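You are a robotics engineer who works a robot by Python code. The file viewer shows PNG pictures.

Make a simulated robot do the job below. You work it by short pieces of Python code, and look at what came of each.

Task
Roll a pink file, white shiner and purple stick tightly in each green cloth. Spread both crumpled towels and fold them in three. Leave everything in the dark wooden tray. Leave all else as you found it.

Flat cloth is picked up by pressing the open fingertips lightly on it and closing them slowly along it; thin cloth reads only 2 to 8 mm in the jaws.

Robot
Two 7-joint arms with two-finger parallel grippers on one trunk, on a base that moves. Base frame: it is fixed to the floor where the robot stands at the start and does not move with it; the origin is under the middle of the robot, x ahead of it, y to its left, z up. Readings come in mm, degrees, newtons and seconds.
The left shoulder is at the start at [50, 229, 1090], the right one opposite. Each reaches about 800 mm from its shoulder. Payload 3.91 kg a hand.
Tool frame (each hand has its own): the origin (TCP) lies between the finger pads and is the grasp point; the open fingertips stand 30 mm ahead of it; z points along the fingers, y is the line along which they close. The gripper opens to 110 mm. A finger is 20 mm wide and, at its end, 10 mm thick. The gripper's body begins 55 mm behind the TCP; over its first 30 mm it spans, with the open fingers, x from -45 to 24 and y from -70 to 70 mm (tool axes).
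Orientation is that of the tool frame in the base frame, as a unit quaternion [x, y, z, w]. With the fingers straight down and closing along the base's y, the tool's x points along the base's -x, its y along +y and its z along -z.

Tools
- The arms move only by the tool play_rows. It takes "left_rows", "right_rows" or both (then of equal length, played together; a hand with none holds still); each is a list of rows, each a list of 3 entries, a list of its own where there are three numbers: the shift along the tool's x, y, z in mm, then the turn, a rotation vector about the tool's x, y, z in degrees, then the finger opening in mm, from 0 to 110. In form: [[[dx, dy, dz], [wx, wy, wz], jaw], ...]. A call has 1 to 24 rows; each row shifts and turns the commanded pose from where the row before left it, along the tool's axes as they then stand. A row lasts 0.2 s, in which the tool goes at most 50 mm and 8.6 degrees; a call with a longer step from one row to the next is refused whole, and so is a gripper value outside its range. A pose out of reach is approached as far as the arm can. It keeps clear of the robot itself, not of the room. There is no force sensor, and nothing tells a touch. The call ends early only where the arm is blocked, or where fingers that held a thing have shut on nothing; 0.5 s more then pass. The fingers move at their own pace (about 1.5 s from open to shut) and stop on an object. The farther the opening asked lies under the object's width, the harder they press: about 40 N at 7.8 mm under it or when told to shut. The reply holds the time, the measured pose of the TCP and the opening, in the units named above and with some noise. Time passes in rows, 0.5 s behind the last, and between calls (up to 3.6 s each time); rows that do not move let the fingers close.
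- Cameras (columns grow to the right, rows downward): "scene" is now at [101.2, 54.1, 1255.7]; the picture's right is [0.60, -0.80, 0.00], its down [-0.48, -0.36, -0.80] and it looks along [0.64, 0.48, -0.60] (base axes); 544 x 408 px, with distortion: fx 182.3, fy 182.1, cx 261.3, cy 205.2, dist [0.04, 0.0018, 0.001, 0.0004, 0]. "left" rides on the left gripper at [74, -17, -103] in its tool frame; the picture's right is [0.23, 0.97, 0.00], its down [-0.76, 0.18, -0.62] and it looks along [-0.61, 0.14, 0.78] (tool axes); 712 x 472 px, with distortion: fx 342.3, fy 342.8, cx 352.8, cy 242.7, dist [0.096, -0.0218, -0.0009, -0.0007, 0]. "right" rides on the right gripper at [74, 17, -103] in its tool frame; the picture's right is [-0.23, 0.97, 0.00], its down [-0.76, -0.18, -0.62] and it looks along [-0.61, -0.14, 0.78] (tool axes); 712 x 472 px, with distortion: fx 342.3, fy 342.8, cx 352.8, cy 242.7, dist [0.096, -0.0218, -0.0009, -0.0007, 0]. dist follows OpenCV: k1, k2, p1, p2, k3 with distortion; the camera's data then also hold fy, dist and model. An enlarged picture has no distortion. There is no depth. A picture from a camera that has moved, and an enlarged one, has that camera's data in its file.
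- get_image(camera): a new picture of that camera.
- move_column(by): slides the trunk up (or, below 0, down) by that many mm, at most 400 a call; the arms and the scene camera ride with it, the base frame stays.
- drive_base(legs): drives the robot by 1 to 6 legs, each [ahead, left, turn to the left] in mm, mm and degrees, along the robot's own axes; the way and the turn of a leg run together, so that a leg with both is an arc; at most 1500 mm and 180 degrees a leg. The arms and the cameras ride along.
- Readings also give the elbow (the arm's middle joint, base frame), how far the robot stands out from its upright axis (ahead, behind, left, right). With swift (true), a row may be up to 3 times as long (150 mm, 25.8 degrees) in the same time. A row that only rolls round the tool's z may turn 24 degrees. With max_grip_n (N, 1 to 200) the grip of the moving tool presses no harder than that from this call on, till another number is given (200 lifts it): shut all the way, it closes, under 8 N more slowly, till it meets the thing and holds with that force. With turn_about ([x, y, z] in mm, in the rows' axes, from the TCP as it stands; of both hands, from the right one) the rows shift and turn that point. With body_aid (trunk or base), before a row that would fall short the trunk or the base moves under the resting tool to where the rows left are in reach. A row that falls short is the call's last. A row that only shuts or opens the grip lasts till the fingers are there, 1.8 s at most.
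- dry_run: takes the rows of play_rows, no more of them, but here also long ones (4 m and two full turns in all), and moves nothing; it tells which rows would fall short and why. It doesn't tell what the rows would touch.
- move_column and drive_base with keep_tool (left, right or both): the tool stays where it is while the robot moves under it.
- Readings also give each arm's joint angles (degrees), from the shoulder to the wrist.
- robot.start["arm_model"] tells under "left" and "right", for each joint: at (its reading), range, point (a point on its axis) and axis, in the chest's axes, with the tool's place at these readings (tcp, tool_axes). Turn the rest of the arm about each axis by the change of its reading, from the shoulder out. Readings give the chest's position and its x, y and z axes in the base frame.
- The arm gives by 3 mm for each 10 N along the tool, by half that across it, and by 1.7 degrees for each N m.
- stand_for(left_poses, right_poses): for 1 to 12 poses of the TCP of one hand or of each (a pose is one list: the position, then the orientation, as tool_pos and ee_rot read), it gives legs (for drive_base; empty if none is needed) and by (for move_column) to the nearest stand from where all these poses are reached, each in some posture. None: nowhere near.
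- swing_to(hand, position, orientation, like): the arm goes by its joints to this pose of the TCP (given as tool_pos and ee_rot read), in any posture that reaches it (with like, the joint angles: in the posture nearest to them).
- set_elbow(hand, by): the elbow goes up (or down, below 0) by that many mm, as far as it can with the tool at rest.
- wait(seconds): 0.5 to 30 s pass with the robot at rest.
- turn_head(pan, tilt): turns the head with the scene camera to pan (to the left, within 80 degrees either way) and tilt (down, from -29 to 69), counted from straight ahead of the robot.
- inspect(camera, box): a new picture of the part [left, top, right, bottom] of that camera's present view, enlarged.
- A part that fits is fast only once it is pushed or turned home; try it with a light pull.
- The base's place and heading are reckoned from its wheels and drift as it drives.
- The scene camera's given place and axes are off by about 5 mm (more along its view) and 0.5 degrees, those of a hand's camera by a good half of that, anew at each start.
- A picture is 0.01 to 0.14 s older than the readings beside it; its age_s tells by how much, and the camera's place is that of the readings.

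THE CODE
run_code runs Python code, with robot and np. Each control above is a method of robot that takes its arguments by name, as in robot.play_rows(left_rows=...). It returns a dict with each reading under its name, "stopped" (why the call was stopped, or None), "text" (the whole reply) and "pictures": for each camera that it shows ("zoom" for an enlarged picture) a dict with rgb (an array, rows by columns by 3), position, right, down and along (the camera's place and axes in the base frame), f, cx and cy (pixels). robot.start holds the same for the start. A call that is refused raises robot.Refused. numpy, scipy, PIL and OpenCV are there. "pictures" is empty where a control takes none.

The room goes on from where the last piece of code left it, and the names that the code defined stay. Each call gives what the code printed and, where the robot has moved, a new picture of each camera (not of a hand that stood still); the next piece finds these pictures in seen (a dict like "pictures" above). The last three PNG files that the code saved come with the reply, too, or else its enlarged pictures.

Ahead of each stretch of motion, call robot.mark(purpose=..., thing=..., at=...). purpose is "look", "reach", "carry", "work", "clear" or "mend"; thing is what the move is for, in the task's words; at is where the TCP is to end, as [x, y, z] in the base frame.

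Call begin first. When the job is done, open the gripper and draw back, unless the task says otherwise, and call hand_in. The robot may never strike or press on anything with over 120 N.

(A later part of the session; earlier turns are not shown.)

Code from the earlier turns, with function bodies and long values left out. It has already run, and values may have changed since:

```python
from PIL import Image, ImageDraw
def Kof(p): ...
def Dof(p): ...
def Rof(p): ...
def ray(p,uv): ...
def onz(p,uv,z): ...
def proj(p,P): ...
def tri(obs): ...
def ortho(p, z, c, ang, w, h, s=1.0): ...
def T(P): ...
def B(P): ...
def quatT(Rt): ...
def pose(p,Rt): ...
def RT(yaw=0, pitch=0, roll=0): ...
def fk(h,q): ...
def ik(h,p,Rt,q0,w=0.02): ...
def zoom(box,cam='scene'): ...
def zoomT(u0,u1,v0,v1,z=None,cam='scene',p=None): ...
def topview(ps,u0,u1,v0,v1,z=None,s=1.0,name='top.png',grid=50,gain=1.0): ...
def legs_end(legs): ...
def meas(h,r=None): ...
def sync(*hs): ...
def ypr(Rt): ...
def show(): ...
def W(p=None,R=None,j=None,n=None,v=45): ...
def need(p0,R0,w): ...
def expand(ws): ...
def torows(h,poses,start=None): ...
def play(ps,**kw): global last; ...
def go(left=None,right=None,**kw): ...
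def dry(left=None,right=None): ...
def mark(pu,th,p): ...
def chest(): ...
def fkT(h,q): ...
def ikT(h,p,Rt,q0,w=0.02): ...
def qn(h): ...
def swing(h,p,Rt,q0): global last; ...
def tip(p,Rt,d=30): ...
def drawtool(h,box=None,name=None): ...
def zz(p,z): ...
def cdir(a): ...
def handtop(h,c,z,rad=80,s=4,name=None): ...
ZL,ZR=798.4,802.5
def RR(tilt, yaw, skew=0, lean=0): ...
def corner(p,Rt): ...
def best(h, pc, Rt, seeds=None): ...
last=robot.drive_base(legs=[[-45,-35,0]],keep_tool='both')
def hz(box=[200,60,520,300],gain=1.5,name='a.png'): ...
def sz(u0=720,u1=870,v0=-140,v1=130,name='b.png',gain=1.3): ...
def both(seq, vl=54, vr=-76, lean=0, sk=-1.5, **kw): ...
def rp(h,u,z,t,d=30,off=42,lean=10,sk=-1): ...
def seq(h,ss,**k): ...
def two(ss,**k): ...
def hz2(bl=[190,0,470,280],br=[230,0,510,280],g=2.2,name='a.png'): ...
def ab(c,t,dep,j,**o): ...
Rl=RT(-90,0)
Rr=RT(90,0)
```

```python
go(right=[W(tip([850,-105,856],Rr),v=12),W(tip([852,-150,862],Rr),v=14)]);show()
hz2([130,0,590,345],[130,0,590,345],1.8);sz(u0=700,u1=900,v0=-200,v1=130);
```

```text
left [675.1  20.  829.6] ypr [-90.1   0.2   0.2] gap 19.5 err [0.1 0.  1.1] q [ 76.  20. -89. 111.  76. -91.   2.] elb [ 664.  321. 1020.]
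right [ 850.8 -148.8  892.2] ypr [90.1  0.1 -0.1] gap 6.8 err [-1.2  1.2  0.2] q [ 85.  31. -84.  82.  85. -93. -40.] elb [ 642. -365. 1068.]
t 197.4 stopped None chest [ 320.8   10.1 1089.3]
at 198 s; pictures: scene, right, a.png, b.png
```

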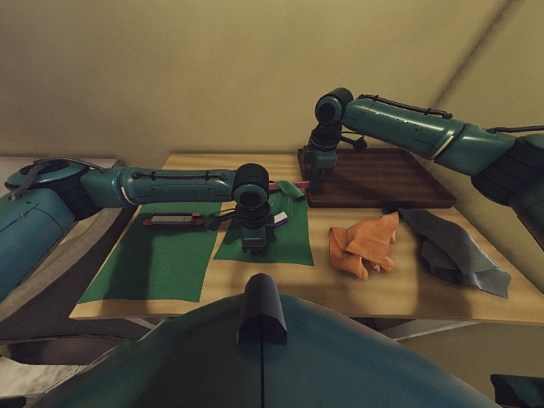

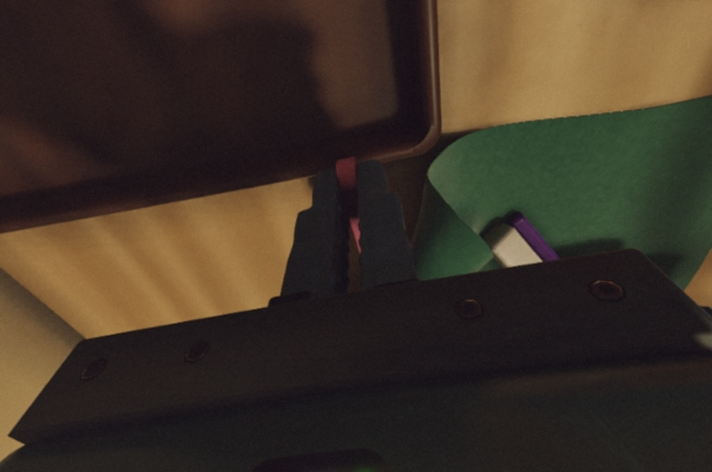

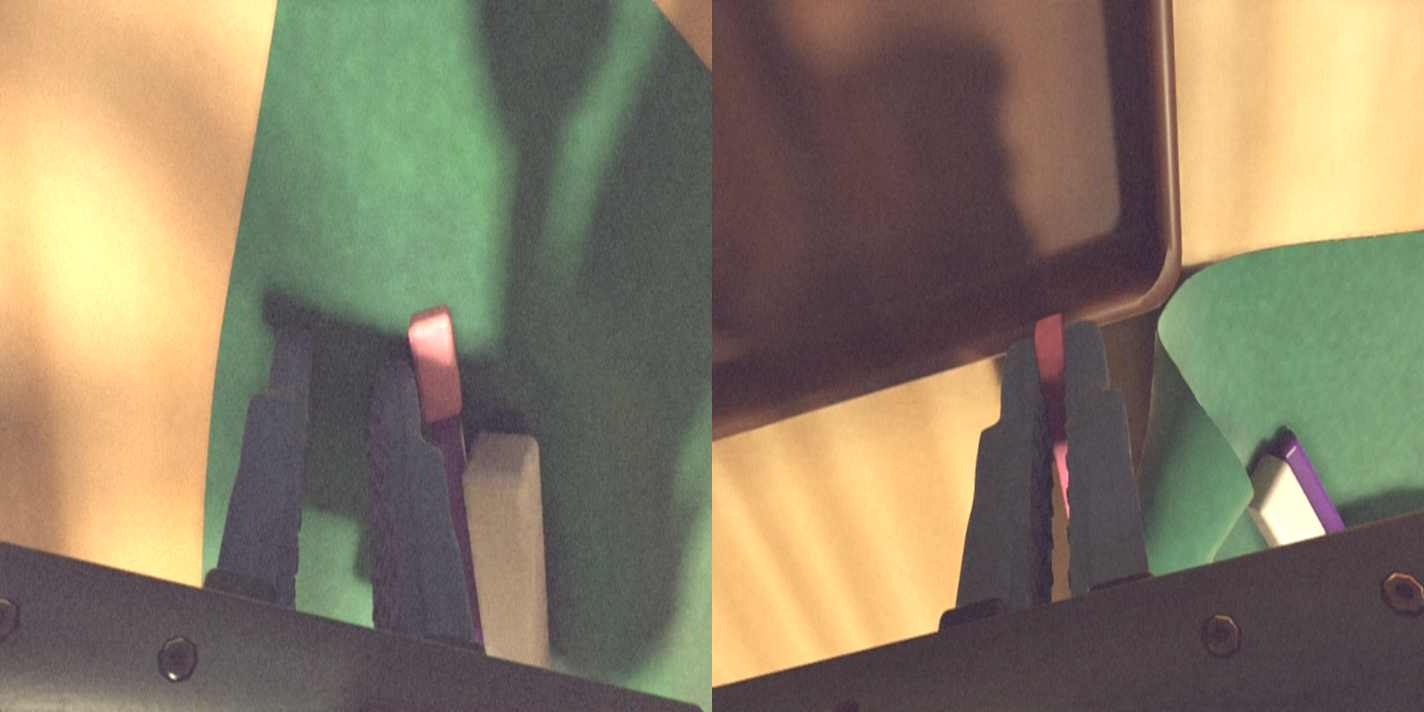

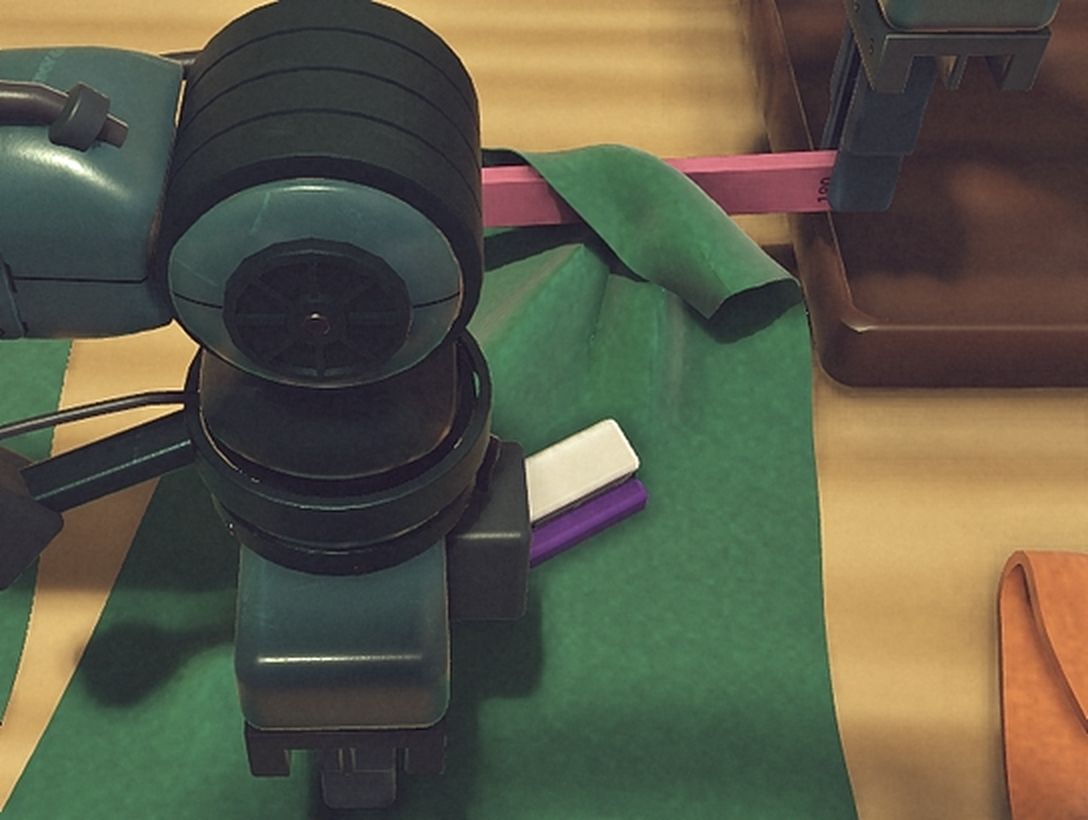

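```python
go(right=[W(tip([865,-215,862],Rr),v=16),W(tip([880,-290,862],Rr),v=18)]);show()
go([W(tip([675,20,830],Rl),v=20),W(tip([730,110,880],Rl),j=40)])
hz2([130,0,590,345],[130,0,590,345],1.8);zb=sz(u0=620,u1=940,v0=-200,v1=130)
topview([zb],600,940,-180,160,z=802,s=3,grid=20,gain=1.5);
```

```text
left [675.1  20.1 829.6] ypr [-90.1   0.2   0.2] gap 19.5 err [0.1 0.1 1.1] q [ 76.  20. -89. 111.  76. -91.   2.] elb [ 664.  321. 1020.]
right [ 879.6 -289.5  892.5] ypr [90.1  0.1 -0.1] gap 6.8 err [-0.4  0.5  0.5] q [ 85.  43. -83.  72.  86. -92. -61.] elb [ 608. -417. 1072.]
t 200.8 stopped None chest [ 320.9   10.2 1089.3]
at 202 s; pictures: scene, right, left, a.png, b.png, top.png
```

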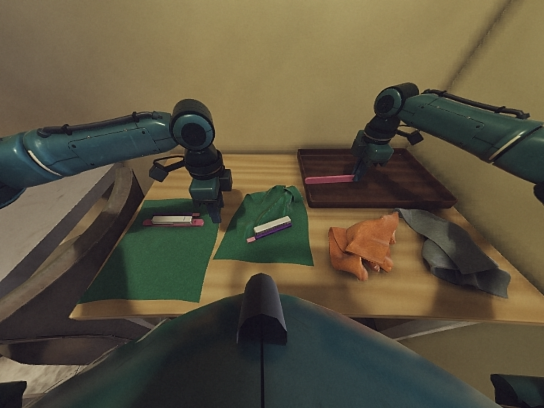

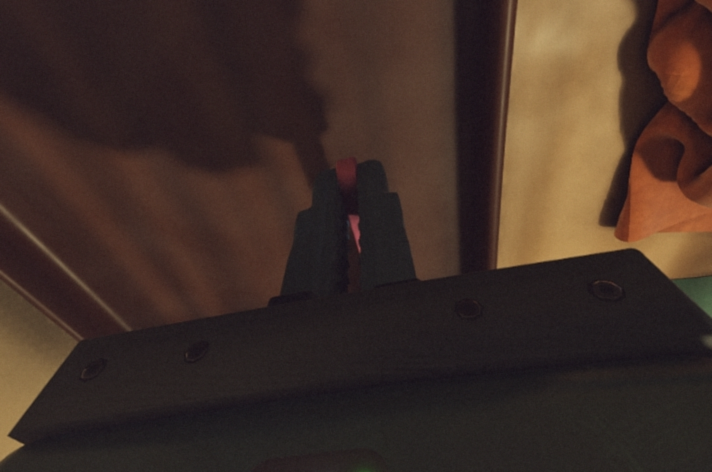

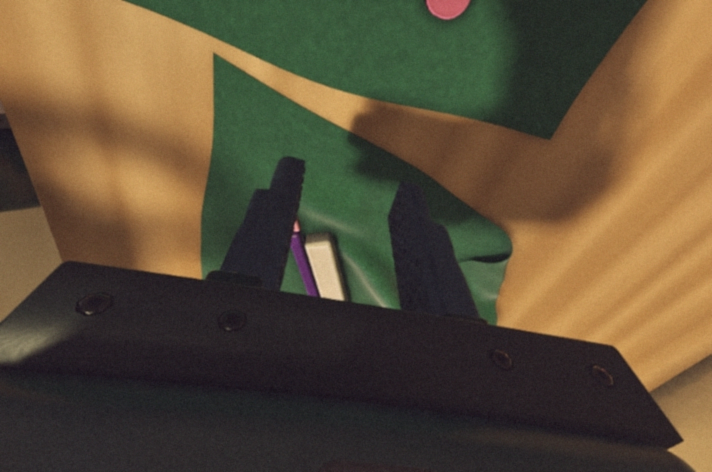

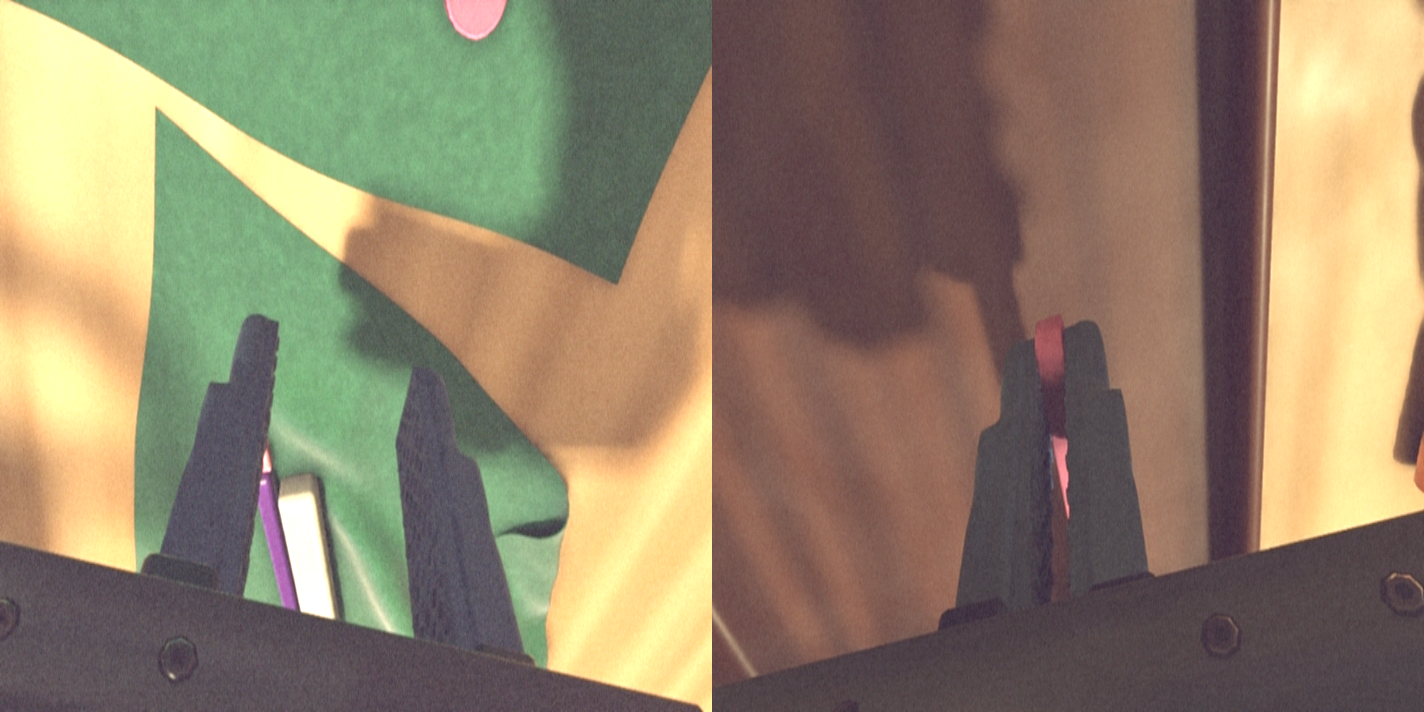

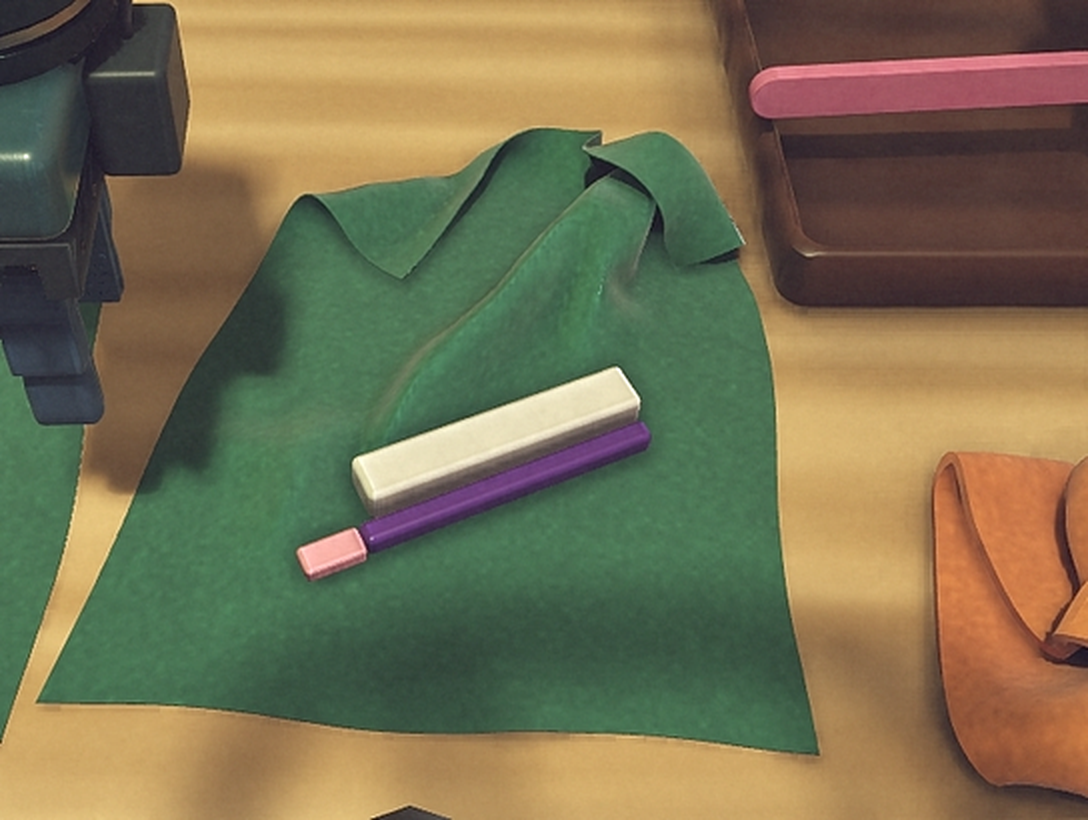

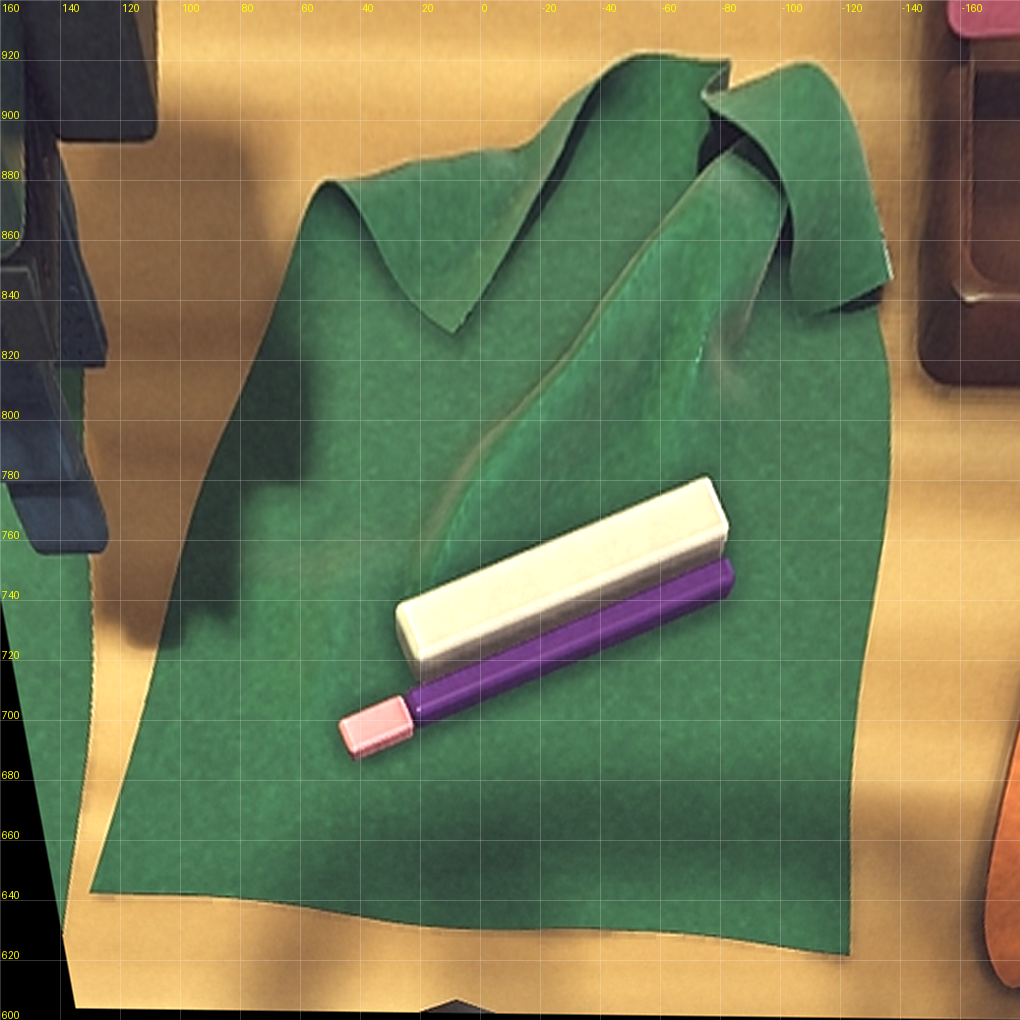

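```python
Rt=RR(30,90)
mark('mend','pink file, set down for the moment',tip([940,-350,824],Rt))
go(right=[W(tip([925,-345,855],Rt),Rt),W(tip([940,-350,824],Rt),v=12),W(j=26,n=2),W(tip([922,-350,836],Rt),v=12),W(tip([915,-335,880],Rt),v=30)])
mark('mend','green cloth (right), spread the far corners',[843,-50,830])
go([W(tip([820,40,865],Rl),j=36),W(tip([843,11,840],Rl),v=25)],[W(tip([860,-150,885],Rr),Rr,36),W(tip([845,-115,845],Rr),v=25)]);show()
Image.fromarray(np.hstack([handtop('left',[850,10],ZL+5,60,5.5),handtop('right',[850,-105],ZR+8,60,5.5)])).point(lambda x:min(255,255*(x/150)**0.8)).save('a.png')
sz(u0=780,u1=1000,v0=-400,v1=100);
```

```text
left [843.4  11.5 869.7] ypr [-90.    0.1  -0.1] gap 35.6 err [ 0.4  0.5 -0.3] q [ 83.   9. -84.  70.  82. -92. -29.] elb [ 681.  264. 1052.]
right [ 845.  -114.9  875.4] ypr [90.  -0.1 -0.3] gap 35.9 err [0.  0.1 0.4] q [ 83.  27. -84.  82.  83. -92. -36.] elb [ 651. -345. 1056.]
t 207.6 stopped None chest [ 321.    10.1 1088.5]
at 208 s; pictures: scene, right, left, a.png, b.png
```

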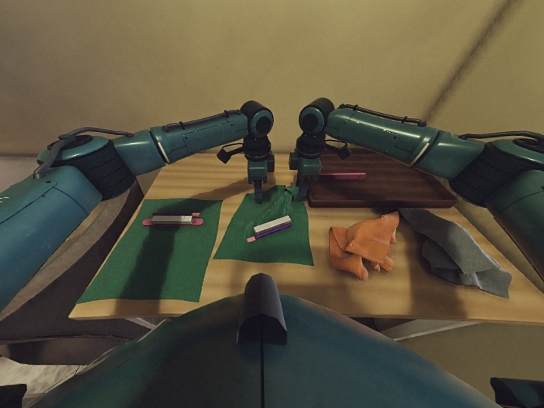

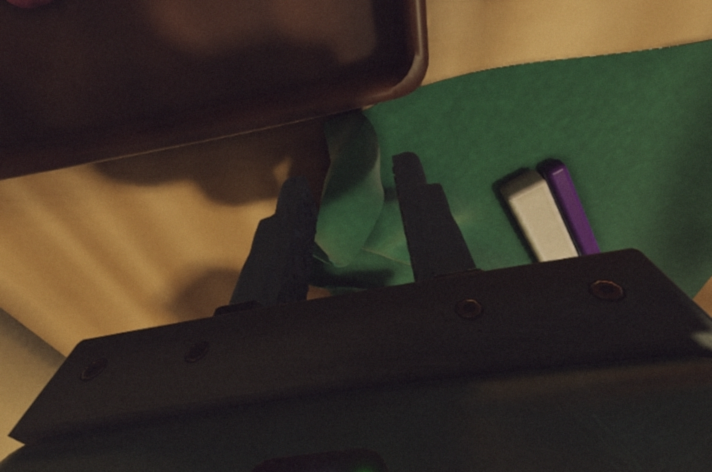

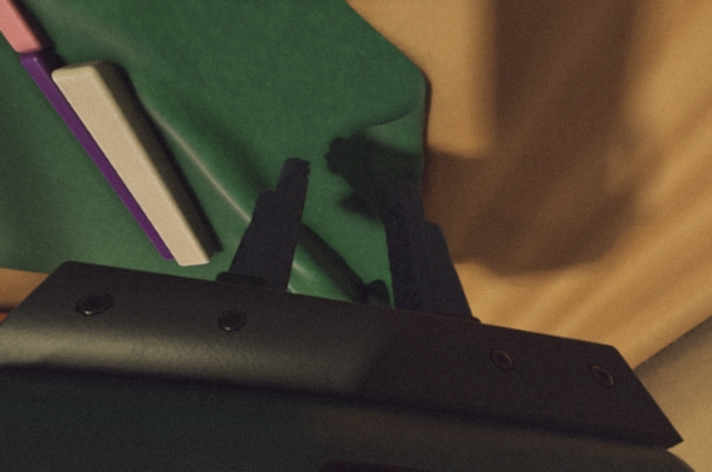

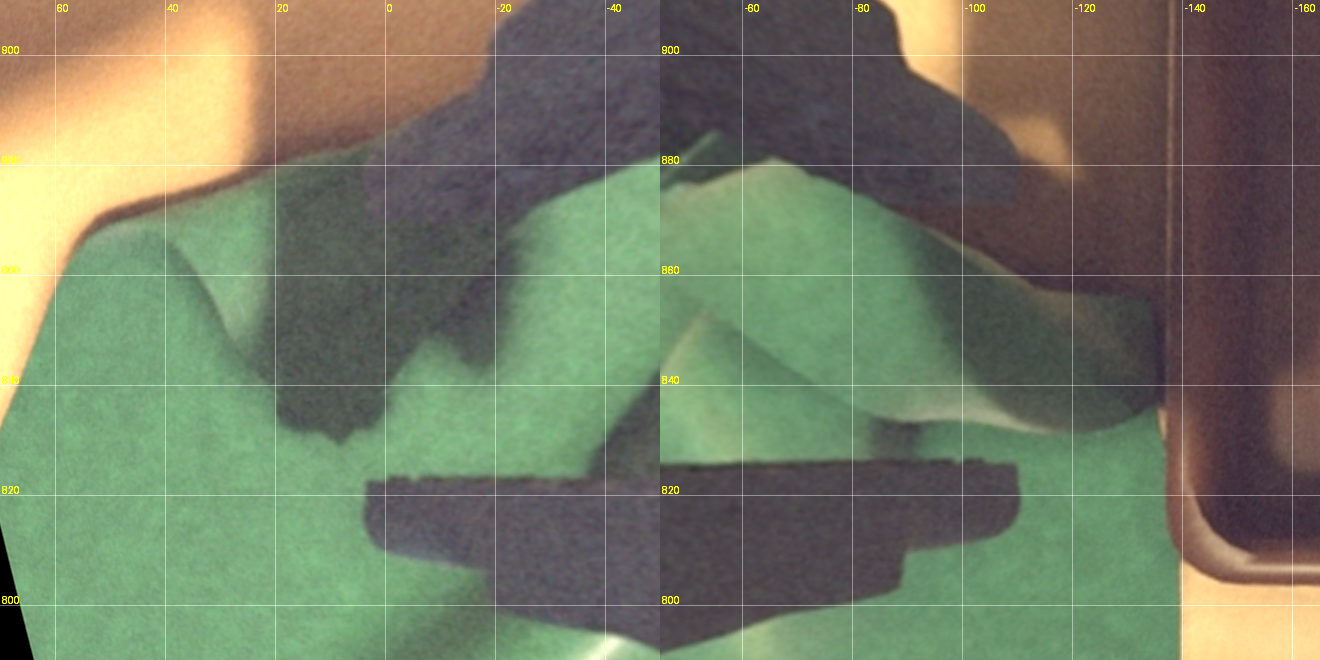

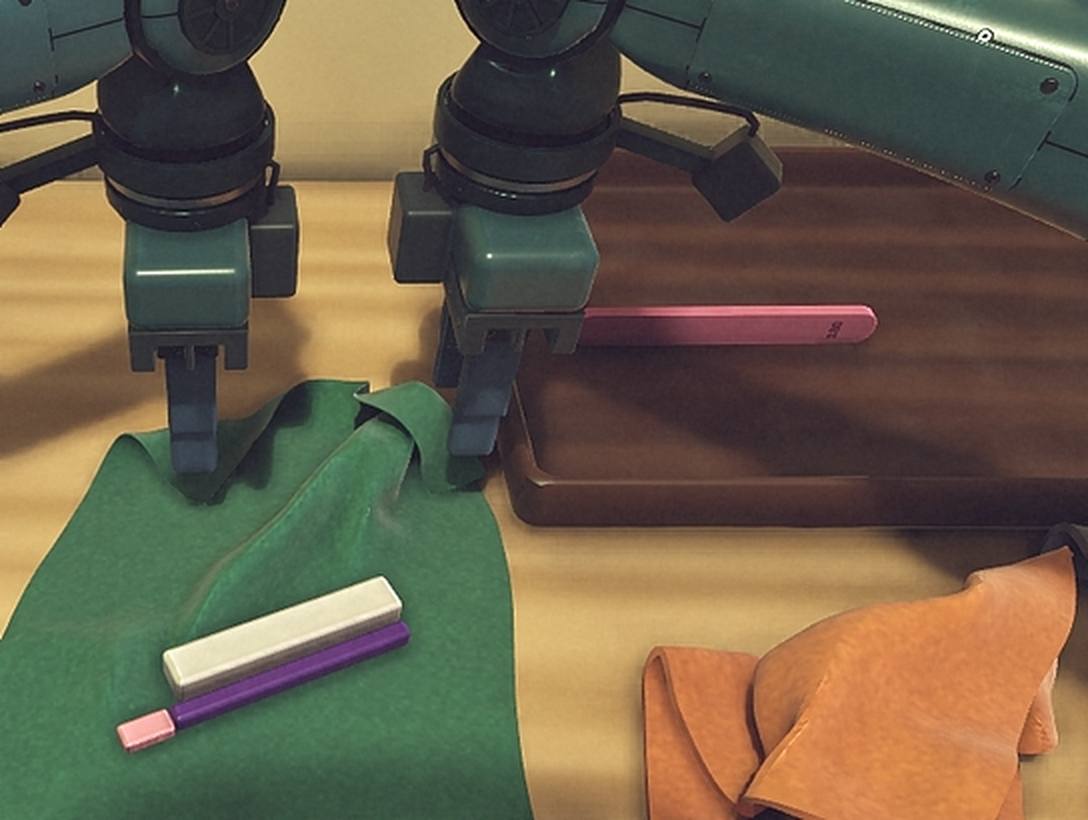

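```python
l=[W(tip([843,9,808],Rl),j=38,v=18),W(tip([843,9,798.5],Rl),v=5)]+[W(tip([843+6*k/7,9,798.5],Rl),j=38-38*k/7) for k in range(1,8)]+[W(j=0,n=2)]
r_=[W(tip([845,-114,820],Rr),j=42,v=18),W(tip([845,-114,811],Rr),v=5)]+[W(tip([845,-114,811],Rr),j=42-42*k/7) for k in range(1,8)]+[W(j=0,n=2)]
go(l,r_,max_grip_n=15);show();hz2([130,0,590,345],[130,0,590,345],1.8);sz(u0=720,u1=940);
```

```text
left [849.5   8.7 830. ] ypr [-89.9  -0.    0.3] gap 2.1 err [ 0.5 -0.3  1.5] q [ 80.   8. -87.  66.  80. -87. -30.] elb [ 679.  257. 1036.]
right [ 844.  -113.5  841.3] ypr [89.9 -0.   0. ] gap 12.0 err [-1.   0.5  0.3] q [ 80.  26. -85.  81.  81. -89. -37.] elb [ 649. -342. 1040.]
t 213.0 stopped None chest [ 320.8   10.5 1089.6]
at 213 s; pictures: scene, right, left, a.png, b.png
```

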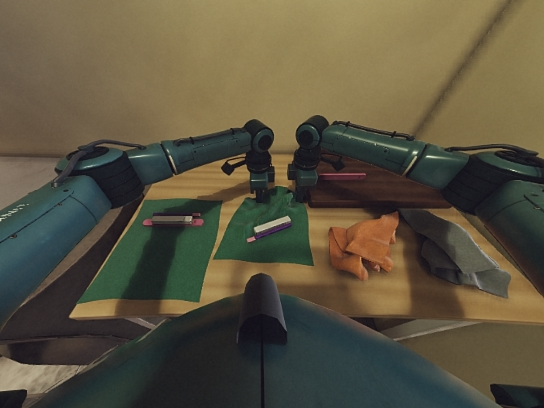

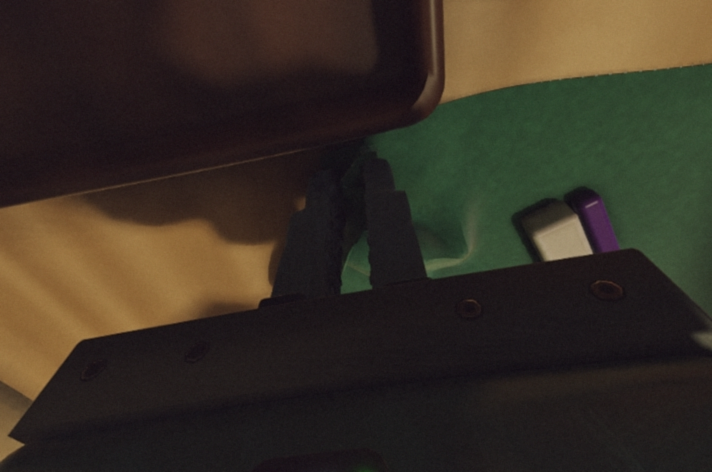

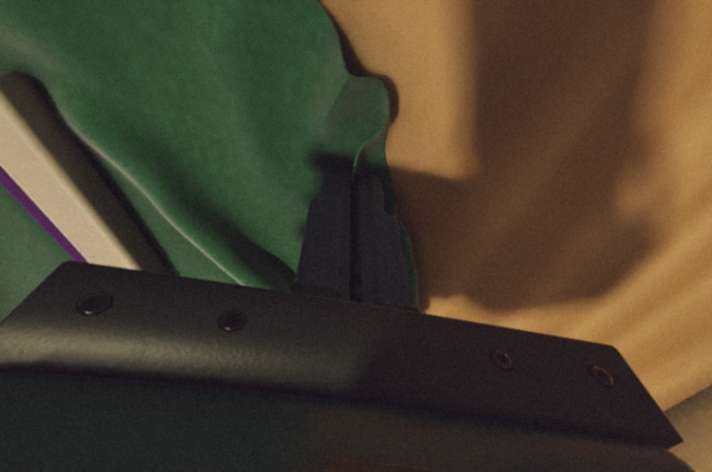

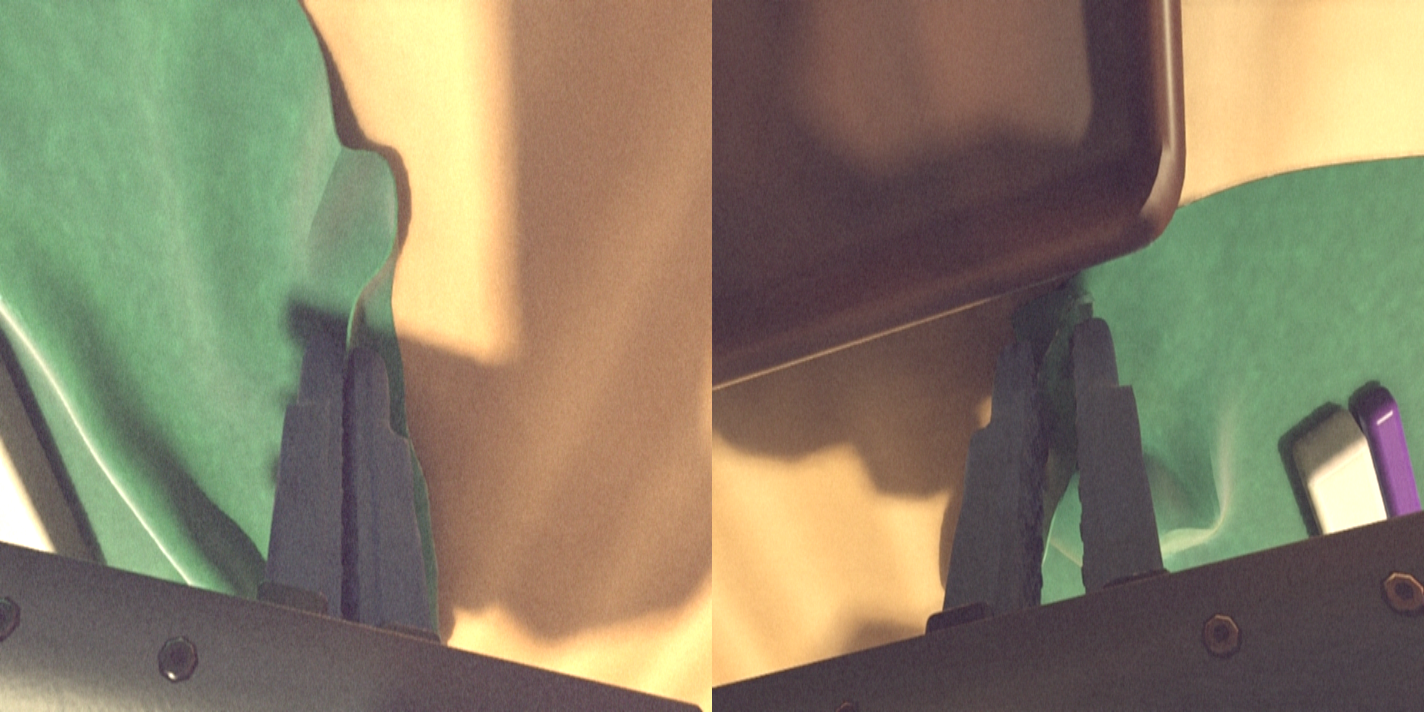

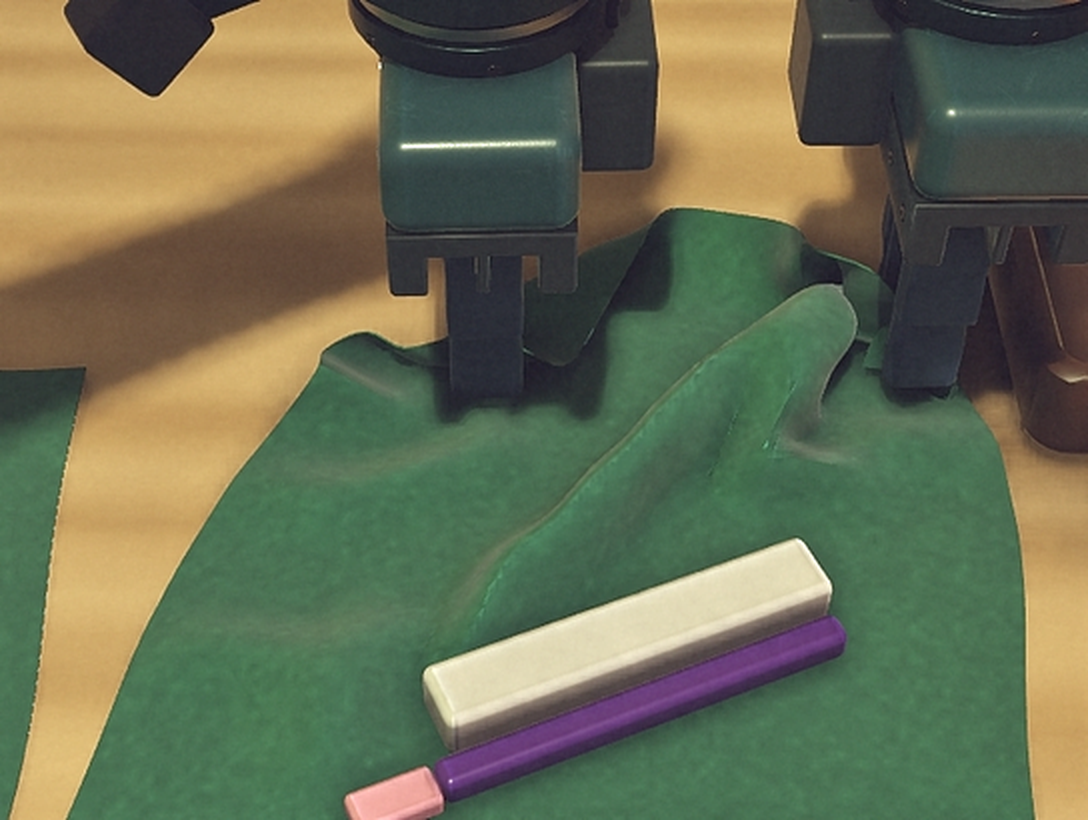

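```python
go([W(tip([858,25,830],Rl),v=15),W(tip([885,75,845],Rl),v=18),W(tip([900,100,835],Rl),v=15)],[W(tip([855,-112,835],Rr),v=15),W(tip([878,-110,845],Rr),v=18),W(tip([890,-110,838],Rr),v=15)]);show();hz2([130,0,590,345],[130,0,590,345],1.8);sz(u0=640,u1=960,v0=-160,v1=160);
```

```text
left [900.7  95.  866.4] ypr [-90.2   0.9   0.1] gap 2.1 err [ 0.7 -5.   1.4] q [ 84.  16. -85.  61.  84. -89. -44.] elb [ 677.  299. 1058.]
right [ 888.8 -104.2  869.2] ypr [90.6  0.6  0.1] gap 11.7 err [-1.2  5.8  1.2] q [ 84.  19. -84.  66.  84. -90. -45.] elb [ 664. -307. 1058.]
t 215.6 stopped None chest [ 321.1   10.4 1089.7]
at 216 s; pictures: scene, right, left, a.png, b.png
```

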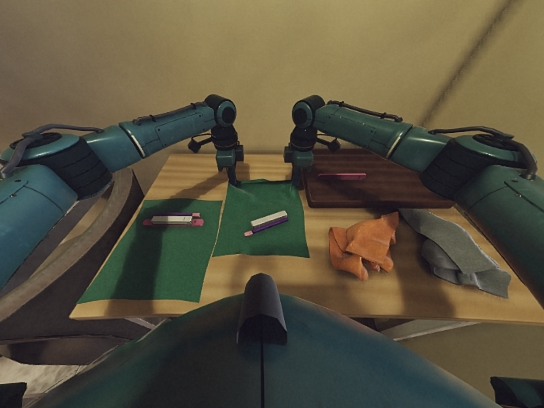

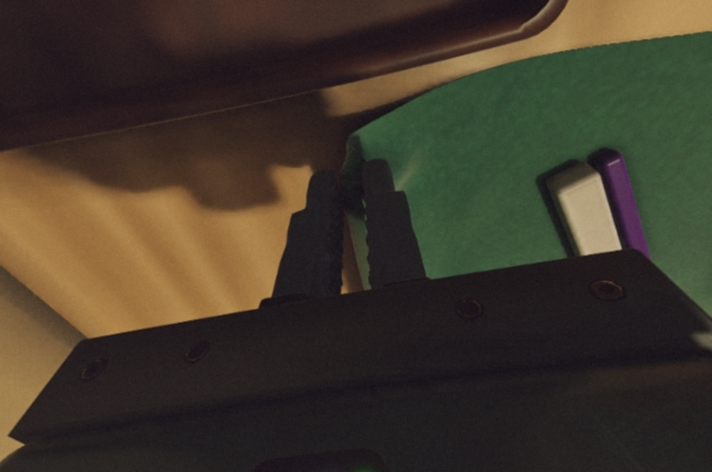

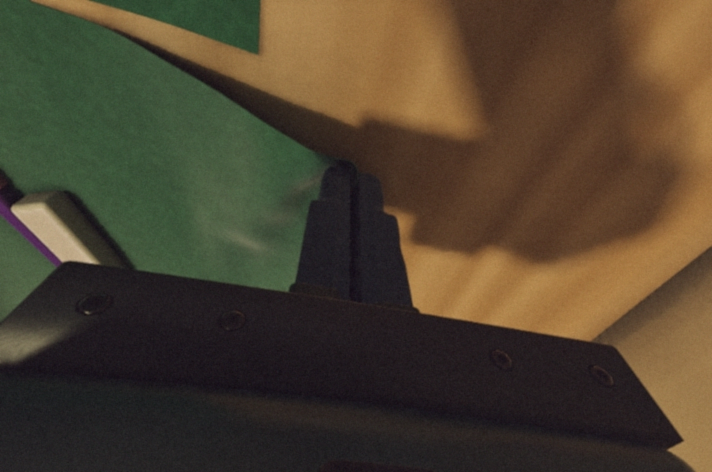

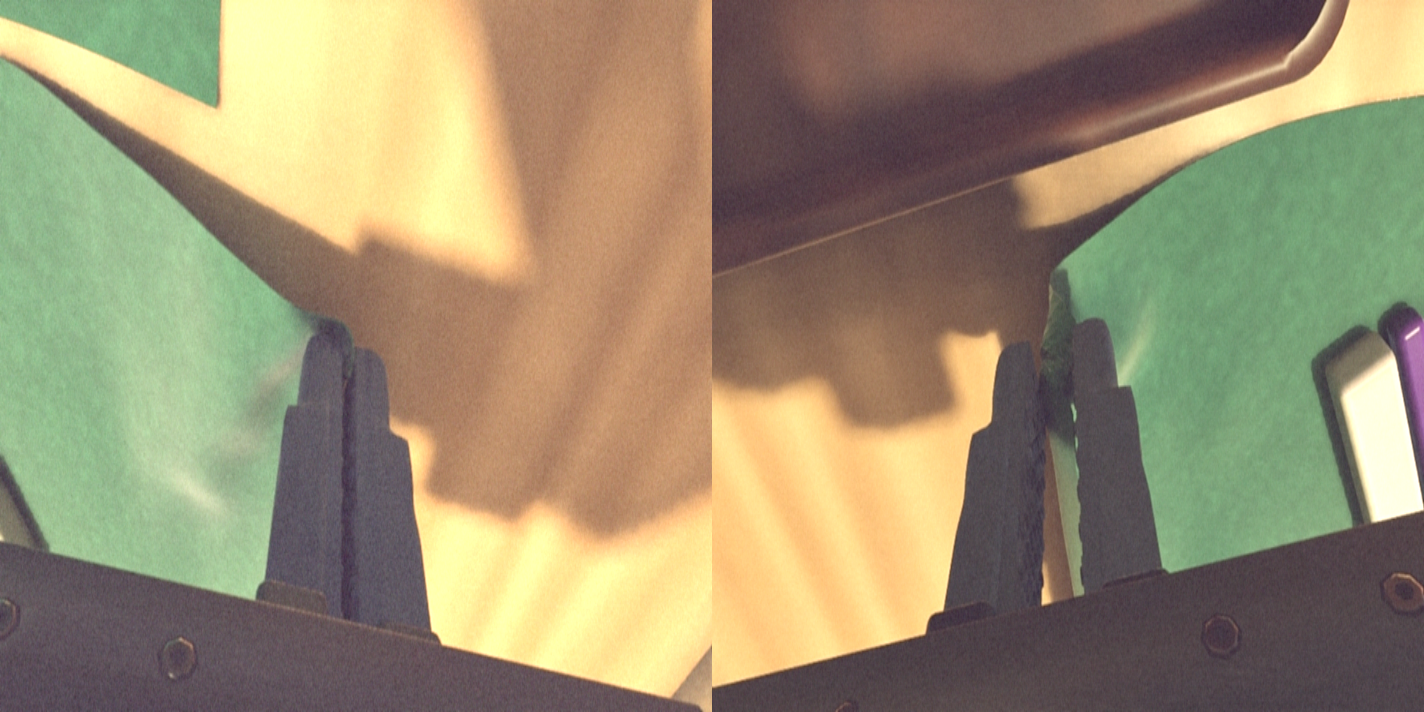

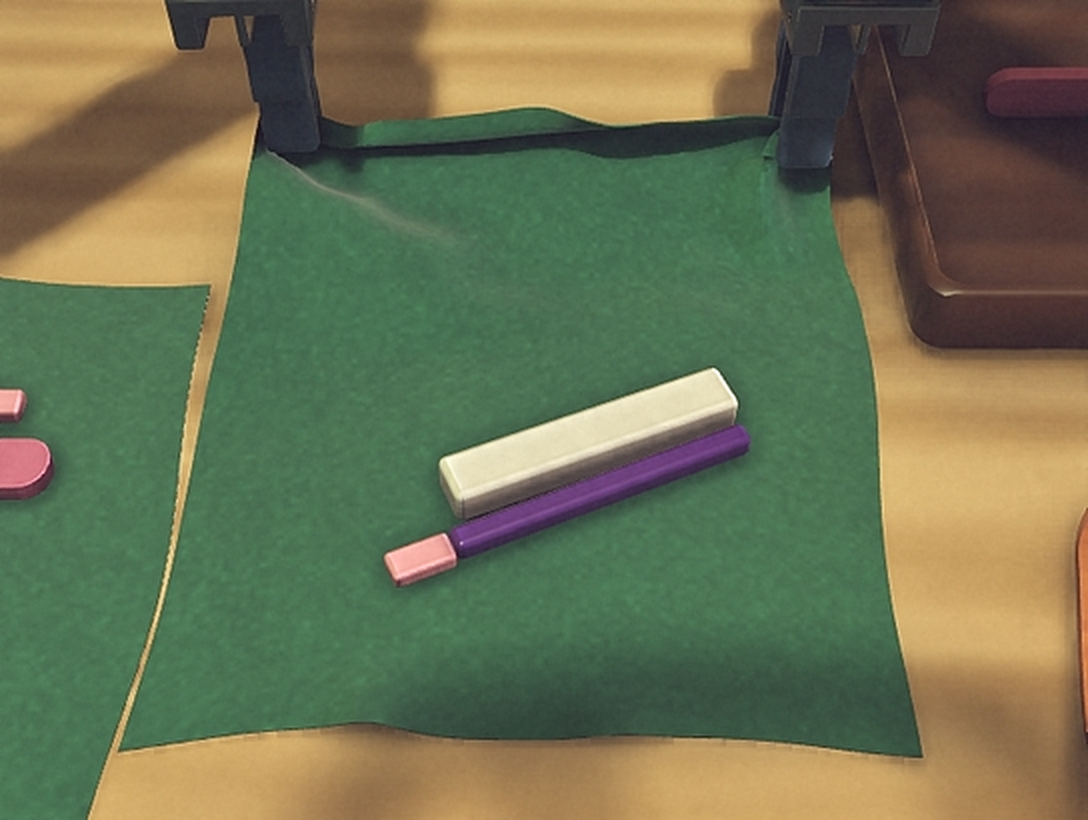

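```python
go([W(tip([905,90,828],Rl)),W(tip([918,90,806],Rl),v=12),W(j=18,n=2),W(tip([945,100,808],Rl),v=12),W(tip([930,100,850],Rl),j=36,v=30)],
   [W(tip([895,-104,831],Rr)),W(tip([900,-106,809],Rr),v=12),W(j=26,n=2),W(tip([938,-112,811],Rr),v=12),W(tip([925,-112,860],Rr),j=36,v=30)]);show();hz2([130,0,590,345],[130,0,590,345],1.8);zb=sz(u0=640,u1=970,v0=-160,v1=160)
topview([zb],620,1000,-180,160,z=802,s=2.6,grid=20,gain=1.5);
```

```text
left [930.8 100.  880.4] ypr [-89.9   0.1   0.1] gap 35.9 err [0.8 0.  0.4] q [ 86.  10. -84.  48.  84. -91. -52.] elb [ 682.  270. 1069.]
right [ 924.9 -112.1  890.3] ypr [90.2  0.1  0.1] gap 35.6 err [-0.1 -0.1  0.3] q [ 87.  14. -85.  52.  85. -91. -53.] elb [ 673. -277. 1076.]
t 219.6 stopped None chest [ 321.1   10.3 1090.2]
at 220 s; pictures: scene, right, left, a.png, b.png, top.png
```

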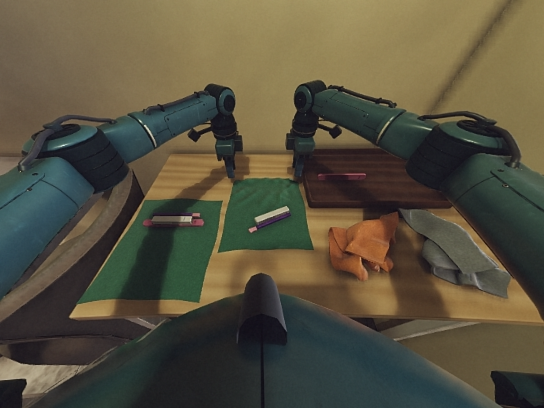

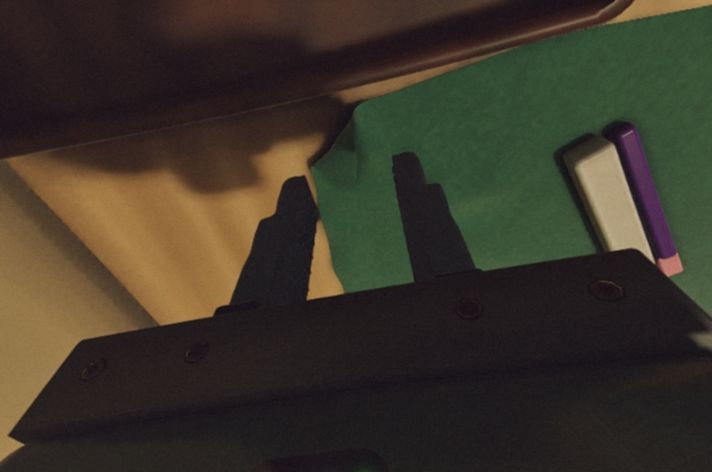

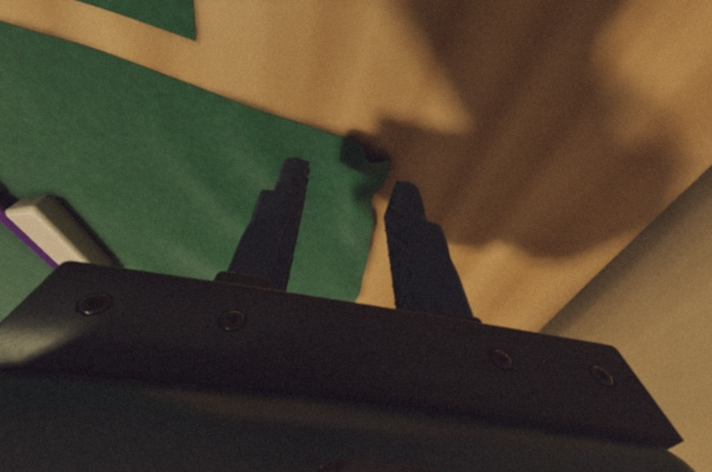

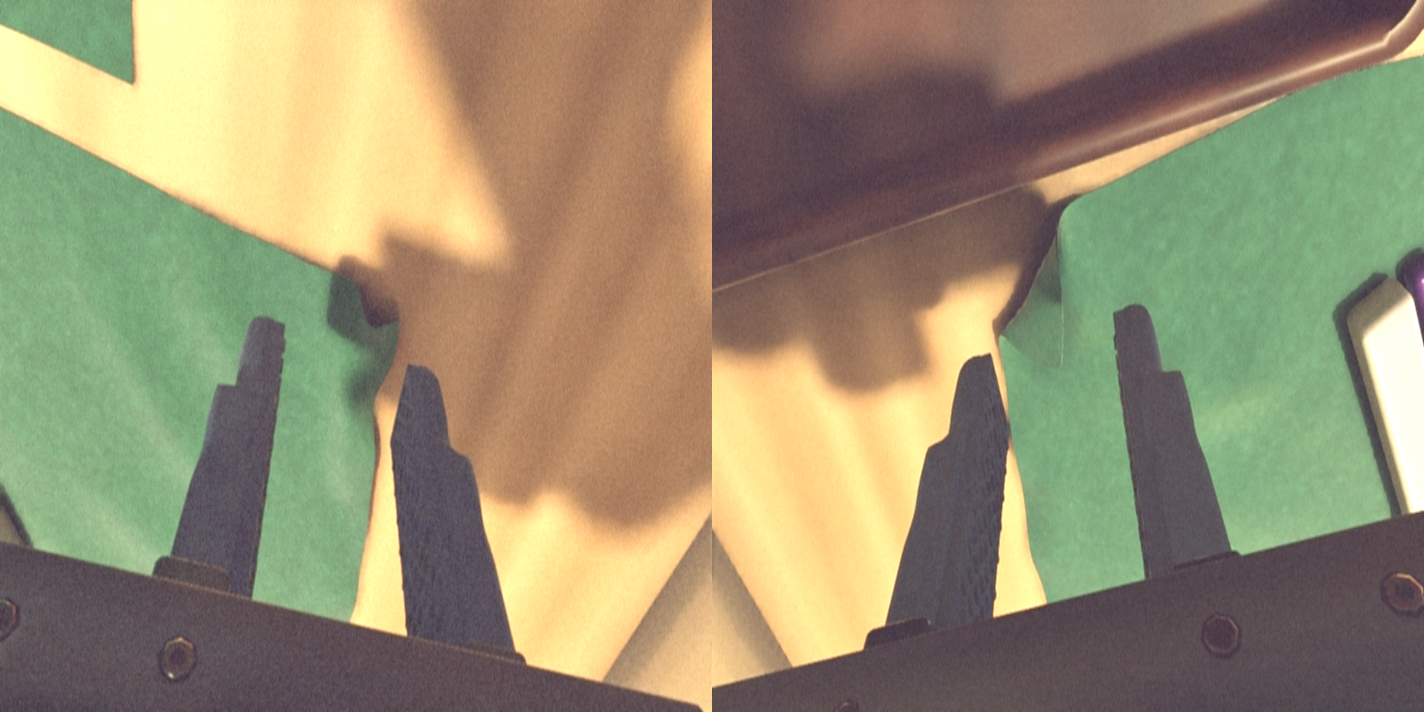

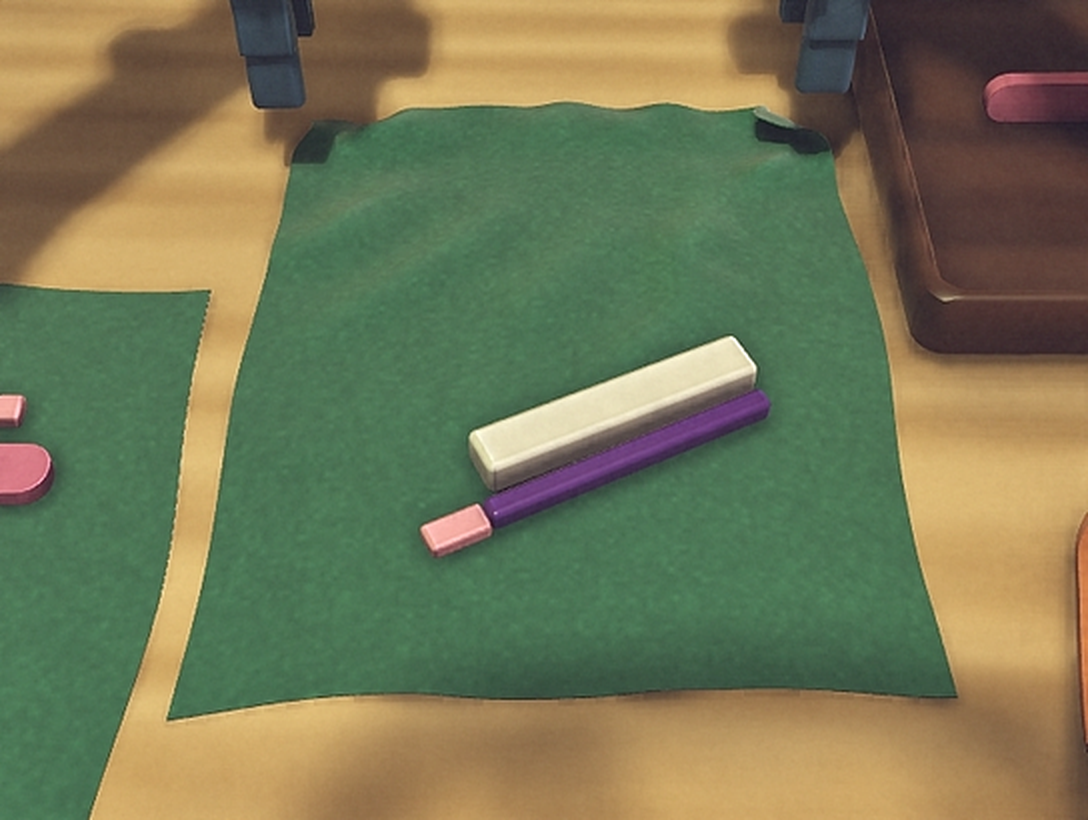

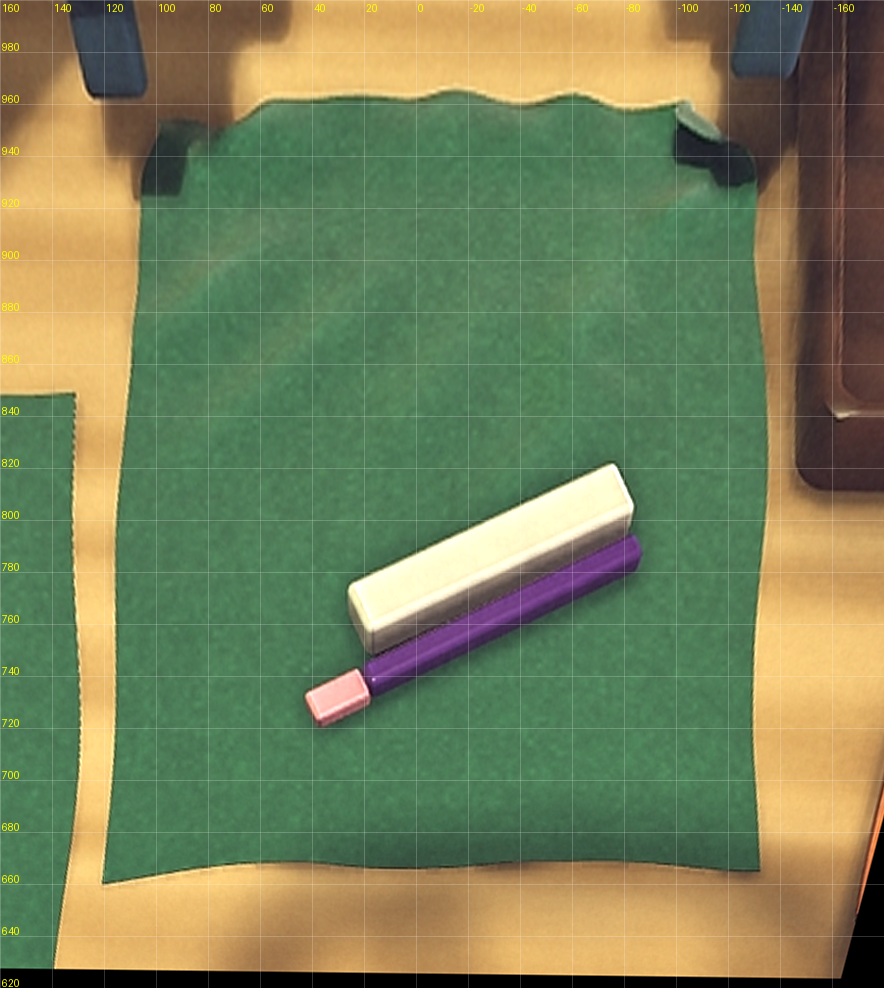

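```python
Rp=RT(-65.5,0);Rf=RT(90,0)
mark('mend','white shiner and purple stick (right cloth)',tip([773,-28,802],Rp))
l=[W(tip([790,-15,855],Rp),Rp,48),W(tip([773,-28,835],Rp),v=20)];r_=[W(tip([925,-250,880],Rf),Rf,44),W(tip([928,-277,860],Rf),v=20)]
dry(l,r_+[W(tip([935,-277,812],Rf))])
go(l,r_);show()
Image.fromarray(np.hstack([handtop('left',[773,-28],ZL+12,80,4.2),handtop('right',[935,-270],818,80,4.2)])).point(lambda x:min(255,255*(x/180)**0.8)).save('a.png')
sz(u0=900,u1=980,v0=-380,v1=-170);
```

```text
every row is in reach
left [774.5 -28.2 865.2] ypr [-65.4   0.   -0.1] gap 48.1 err [ 1.5 -0.2  0.2] q [ 81.   8. -85.  83.  81. -93.  10.] elb [ 681.  257. 1044.]
right [ 927.9 -276.2  890.4] ypr [90.2  0.2  0.1] gap 43.7 err [-0.1  0.8  0.4] q [ 85.  31. -82.  54.  84. -92. -69.] elb [ 641. -366. 1072.]
t 221.5 stopped None chest [ 321.1   10.7 1090.9]
at 221 s; pictures: scene, right, left, a.png, b.png
```

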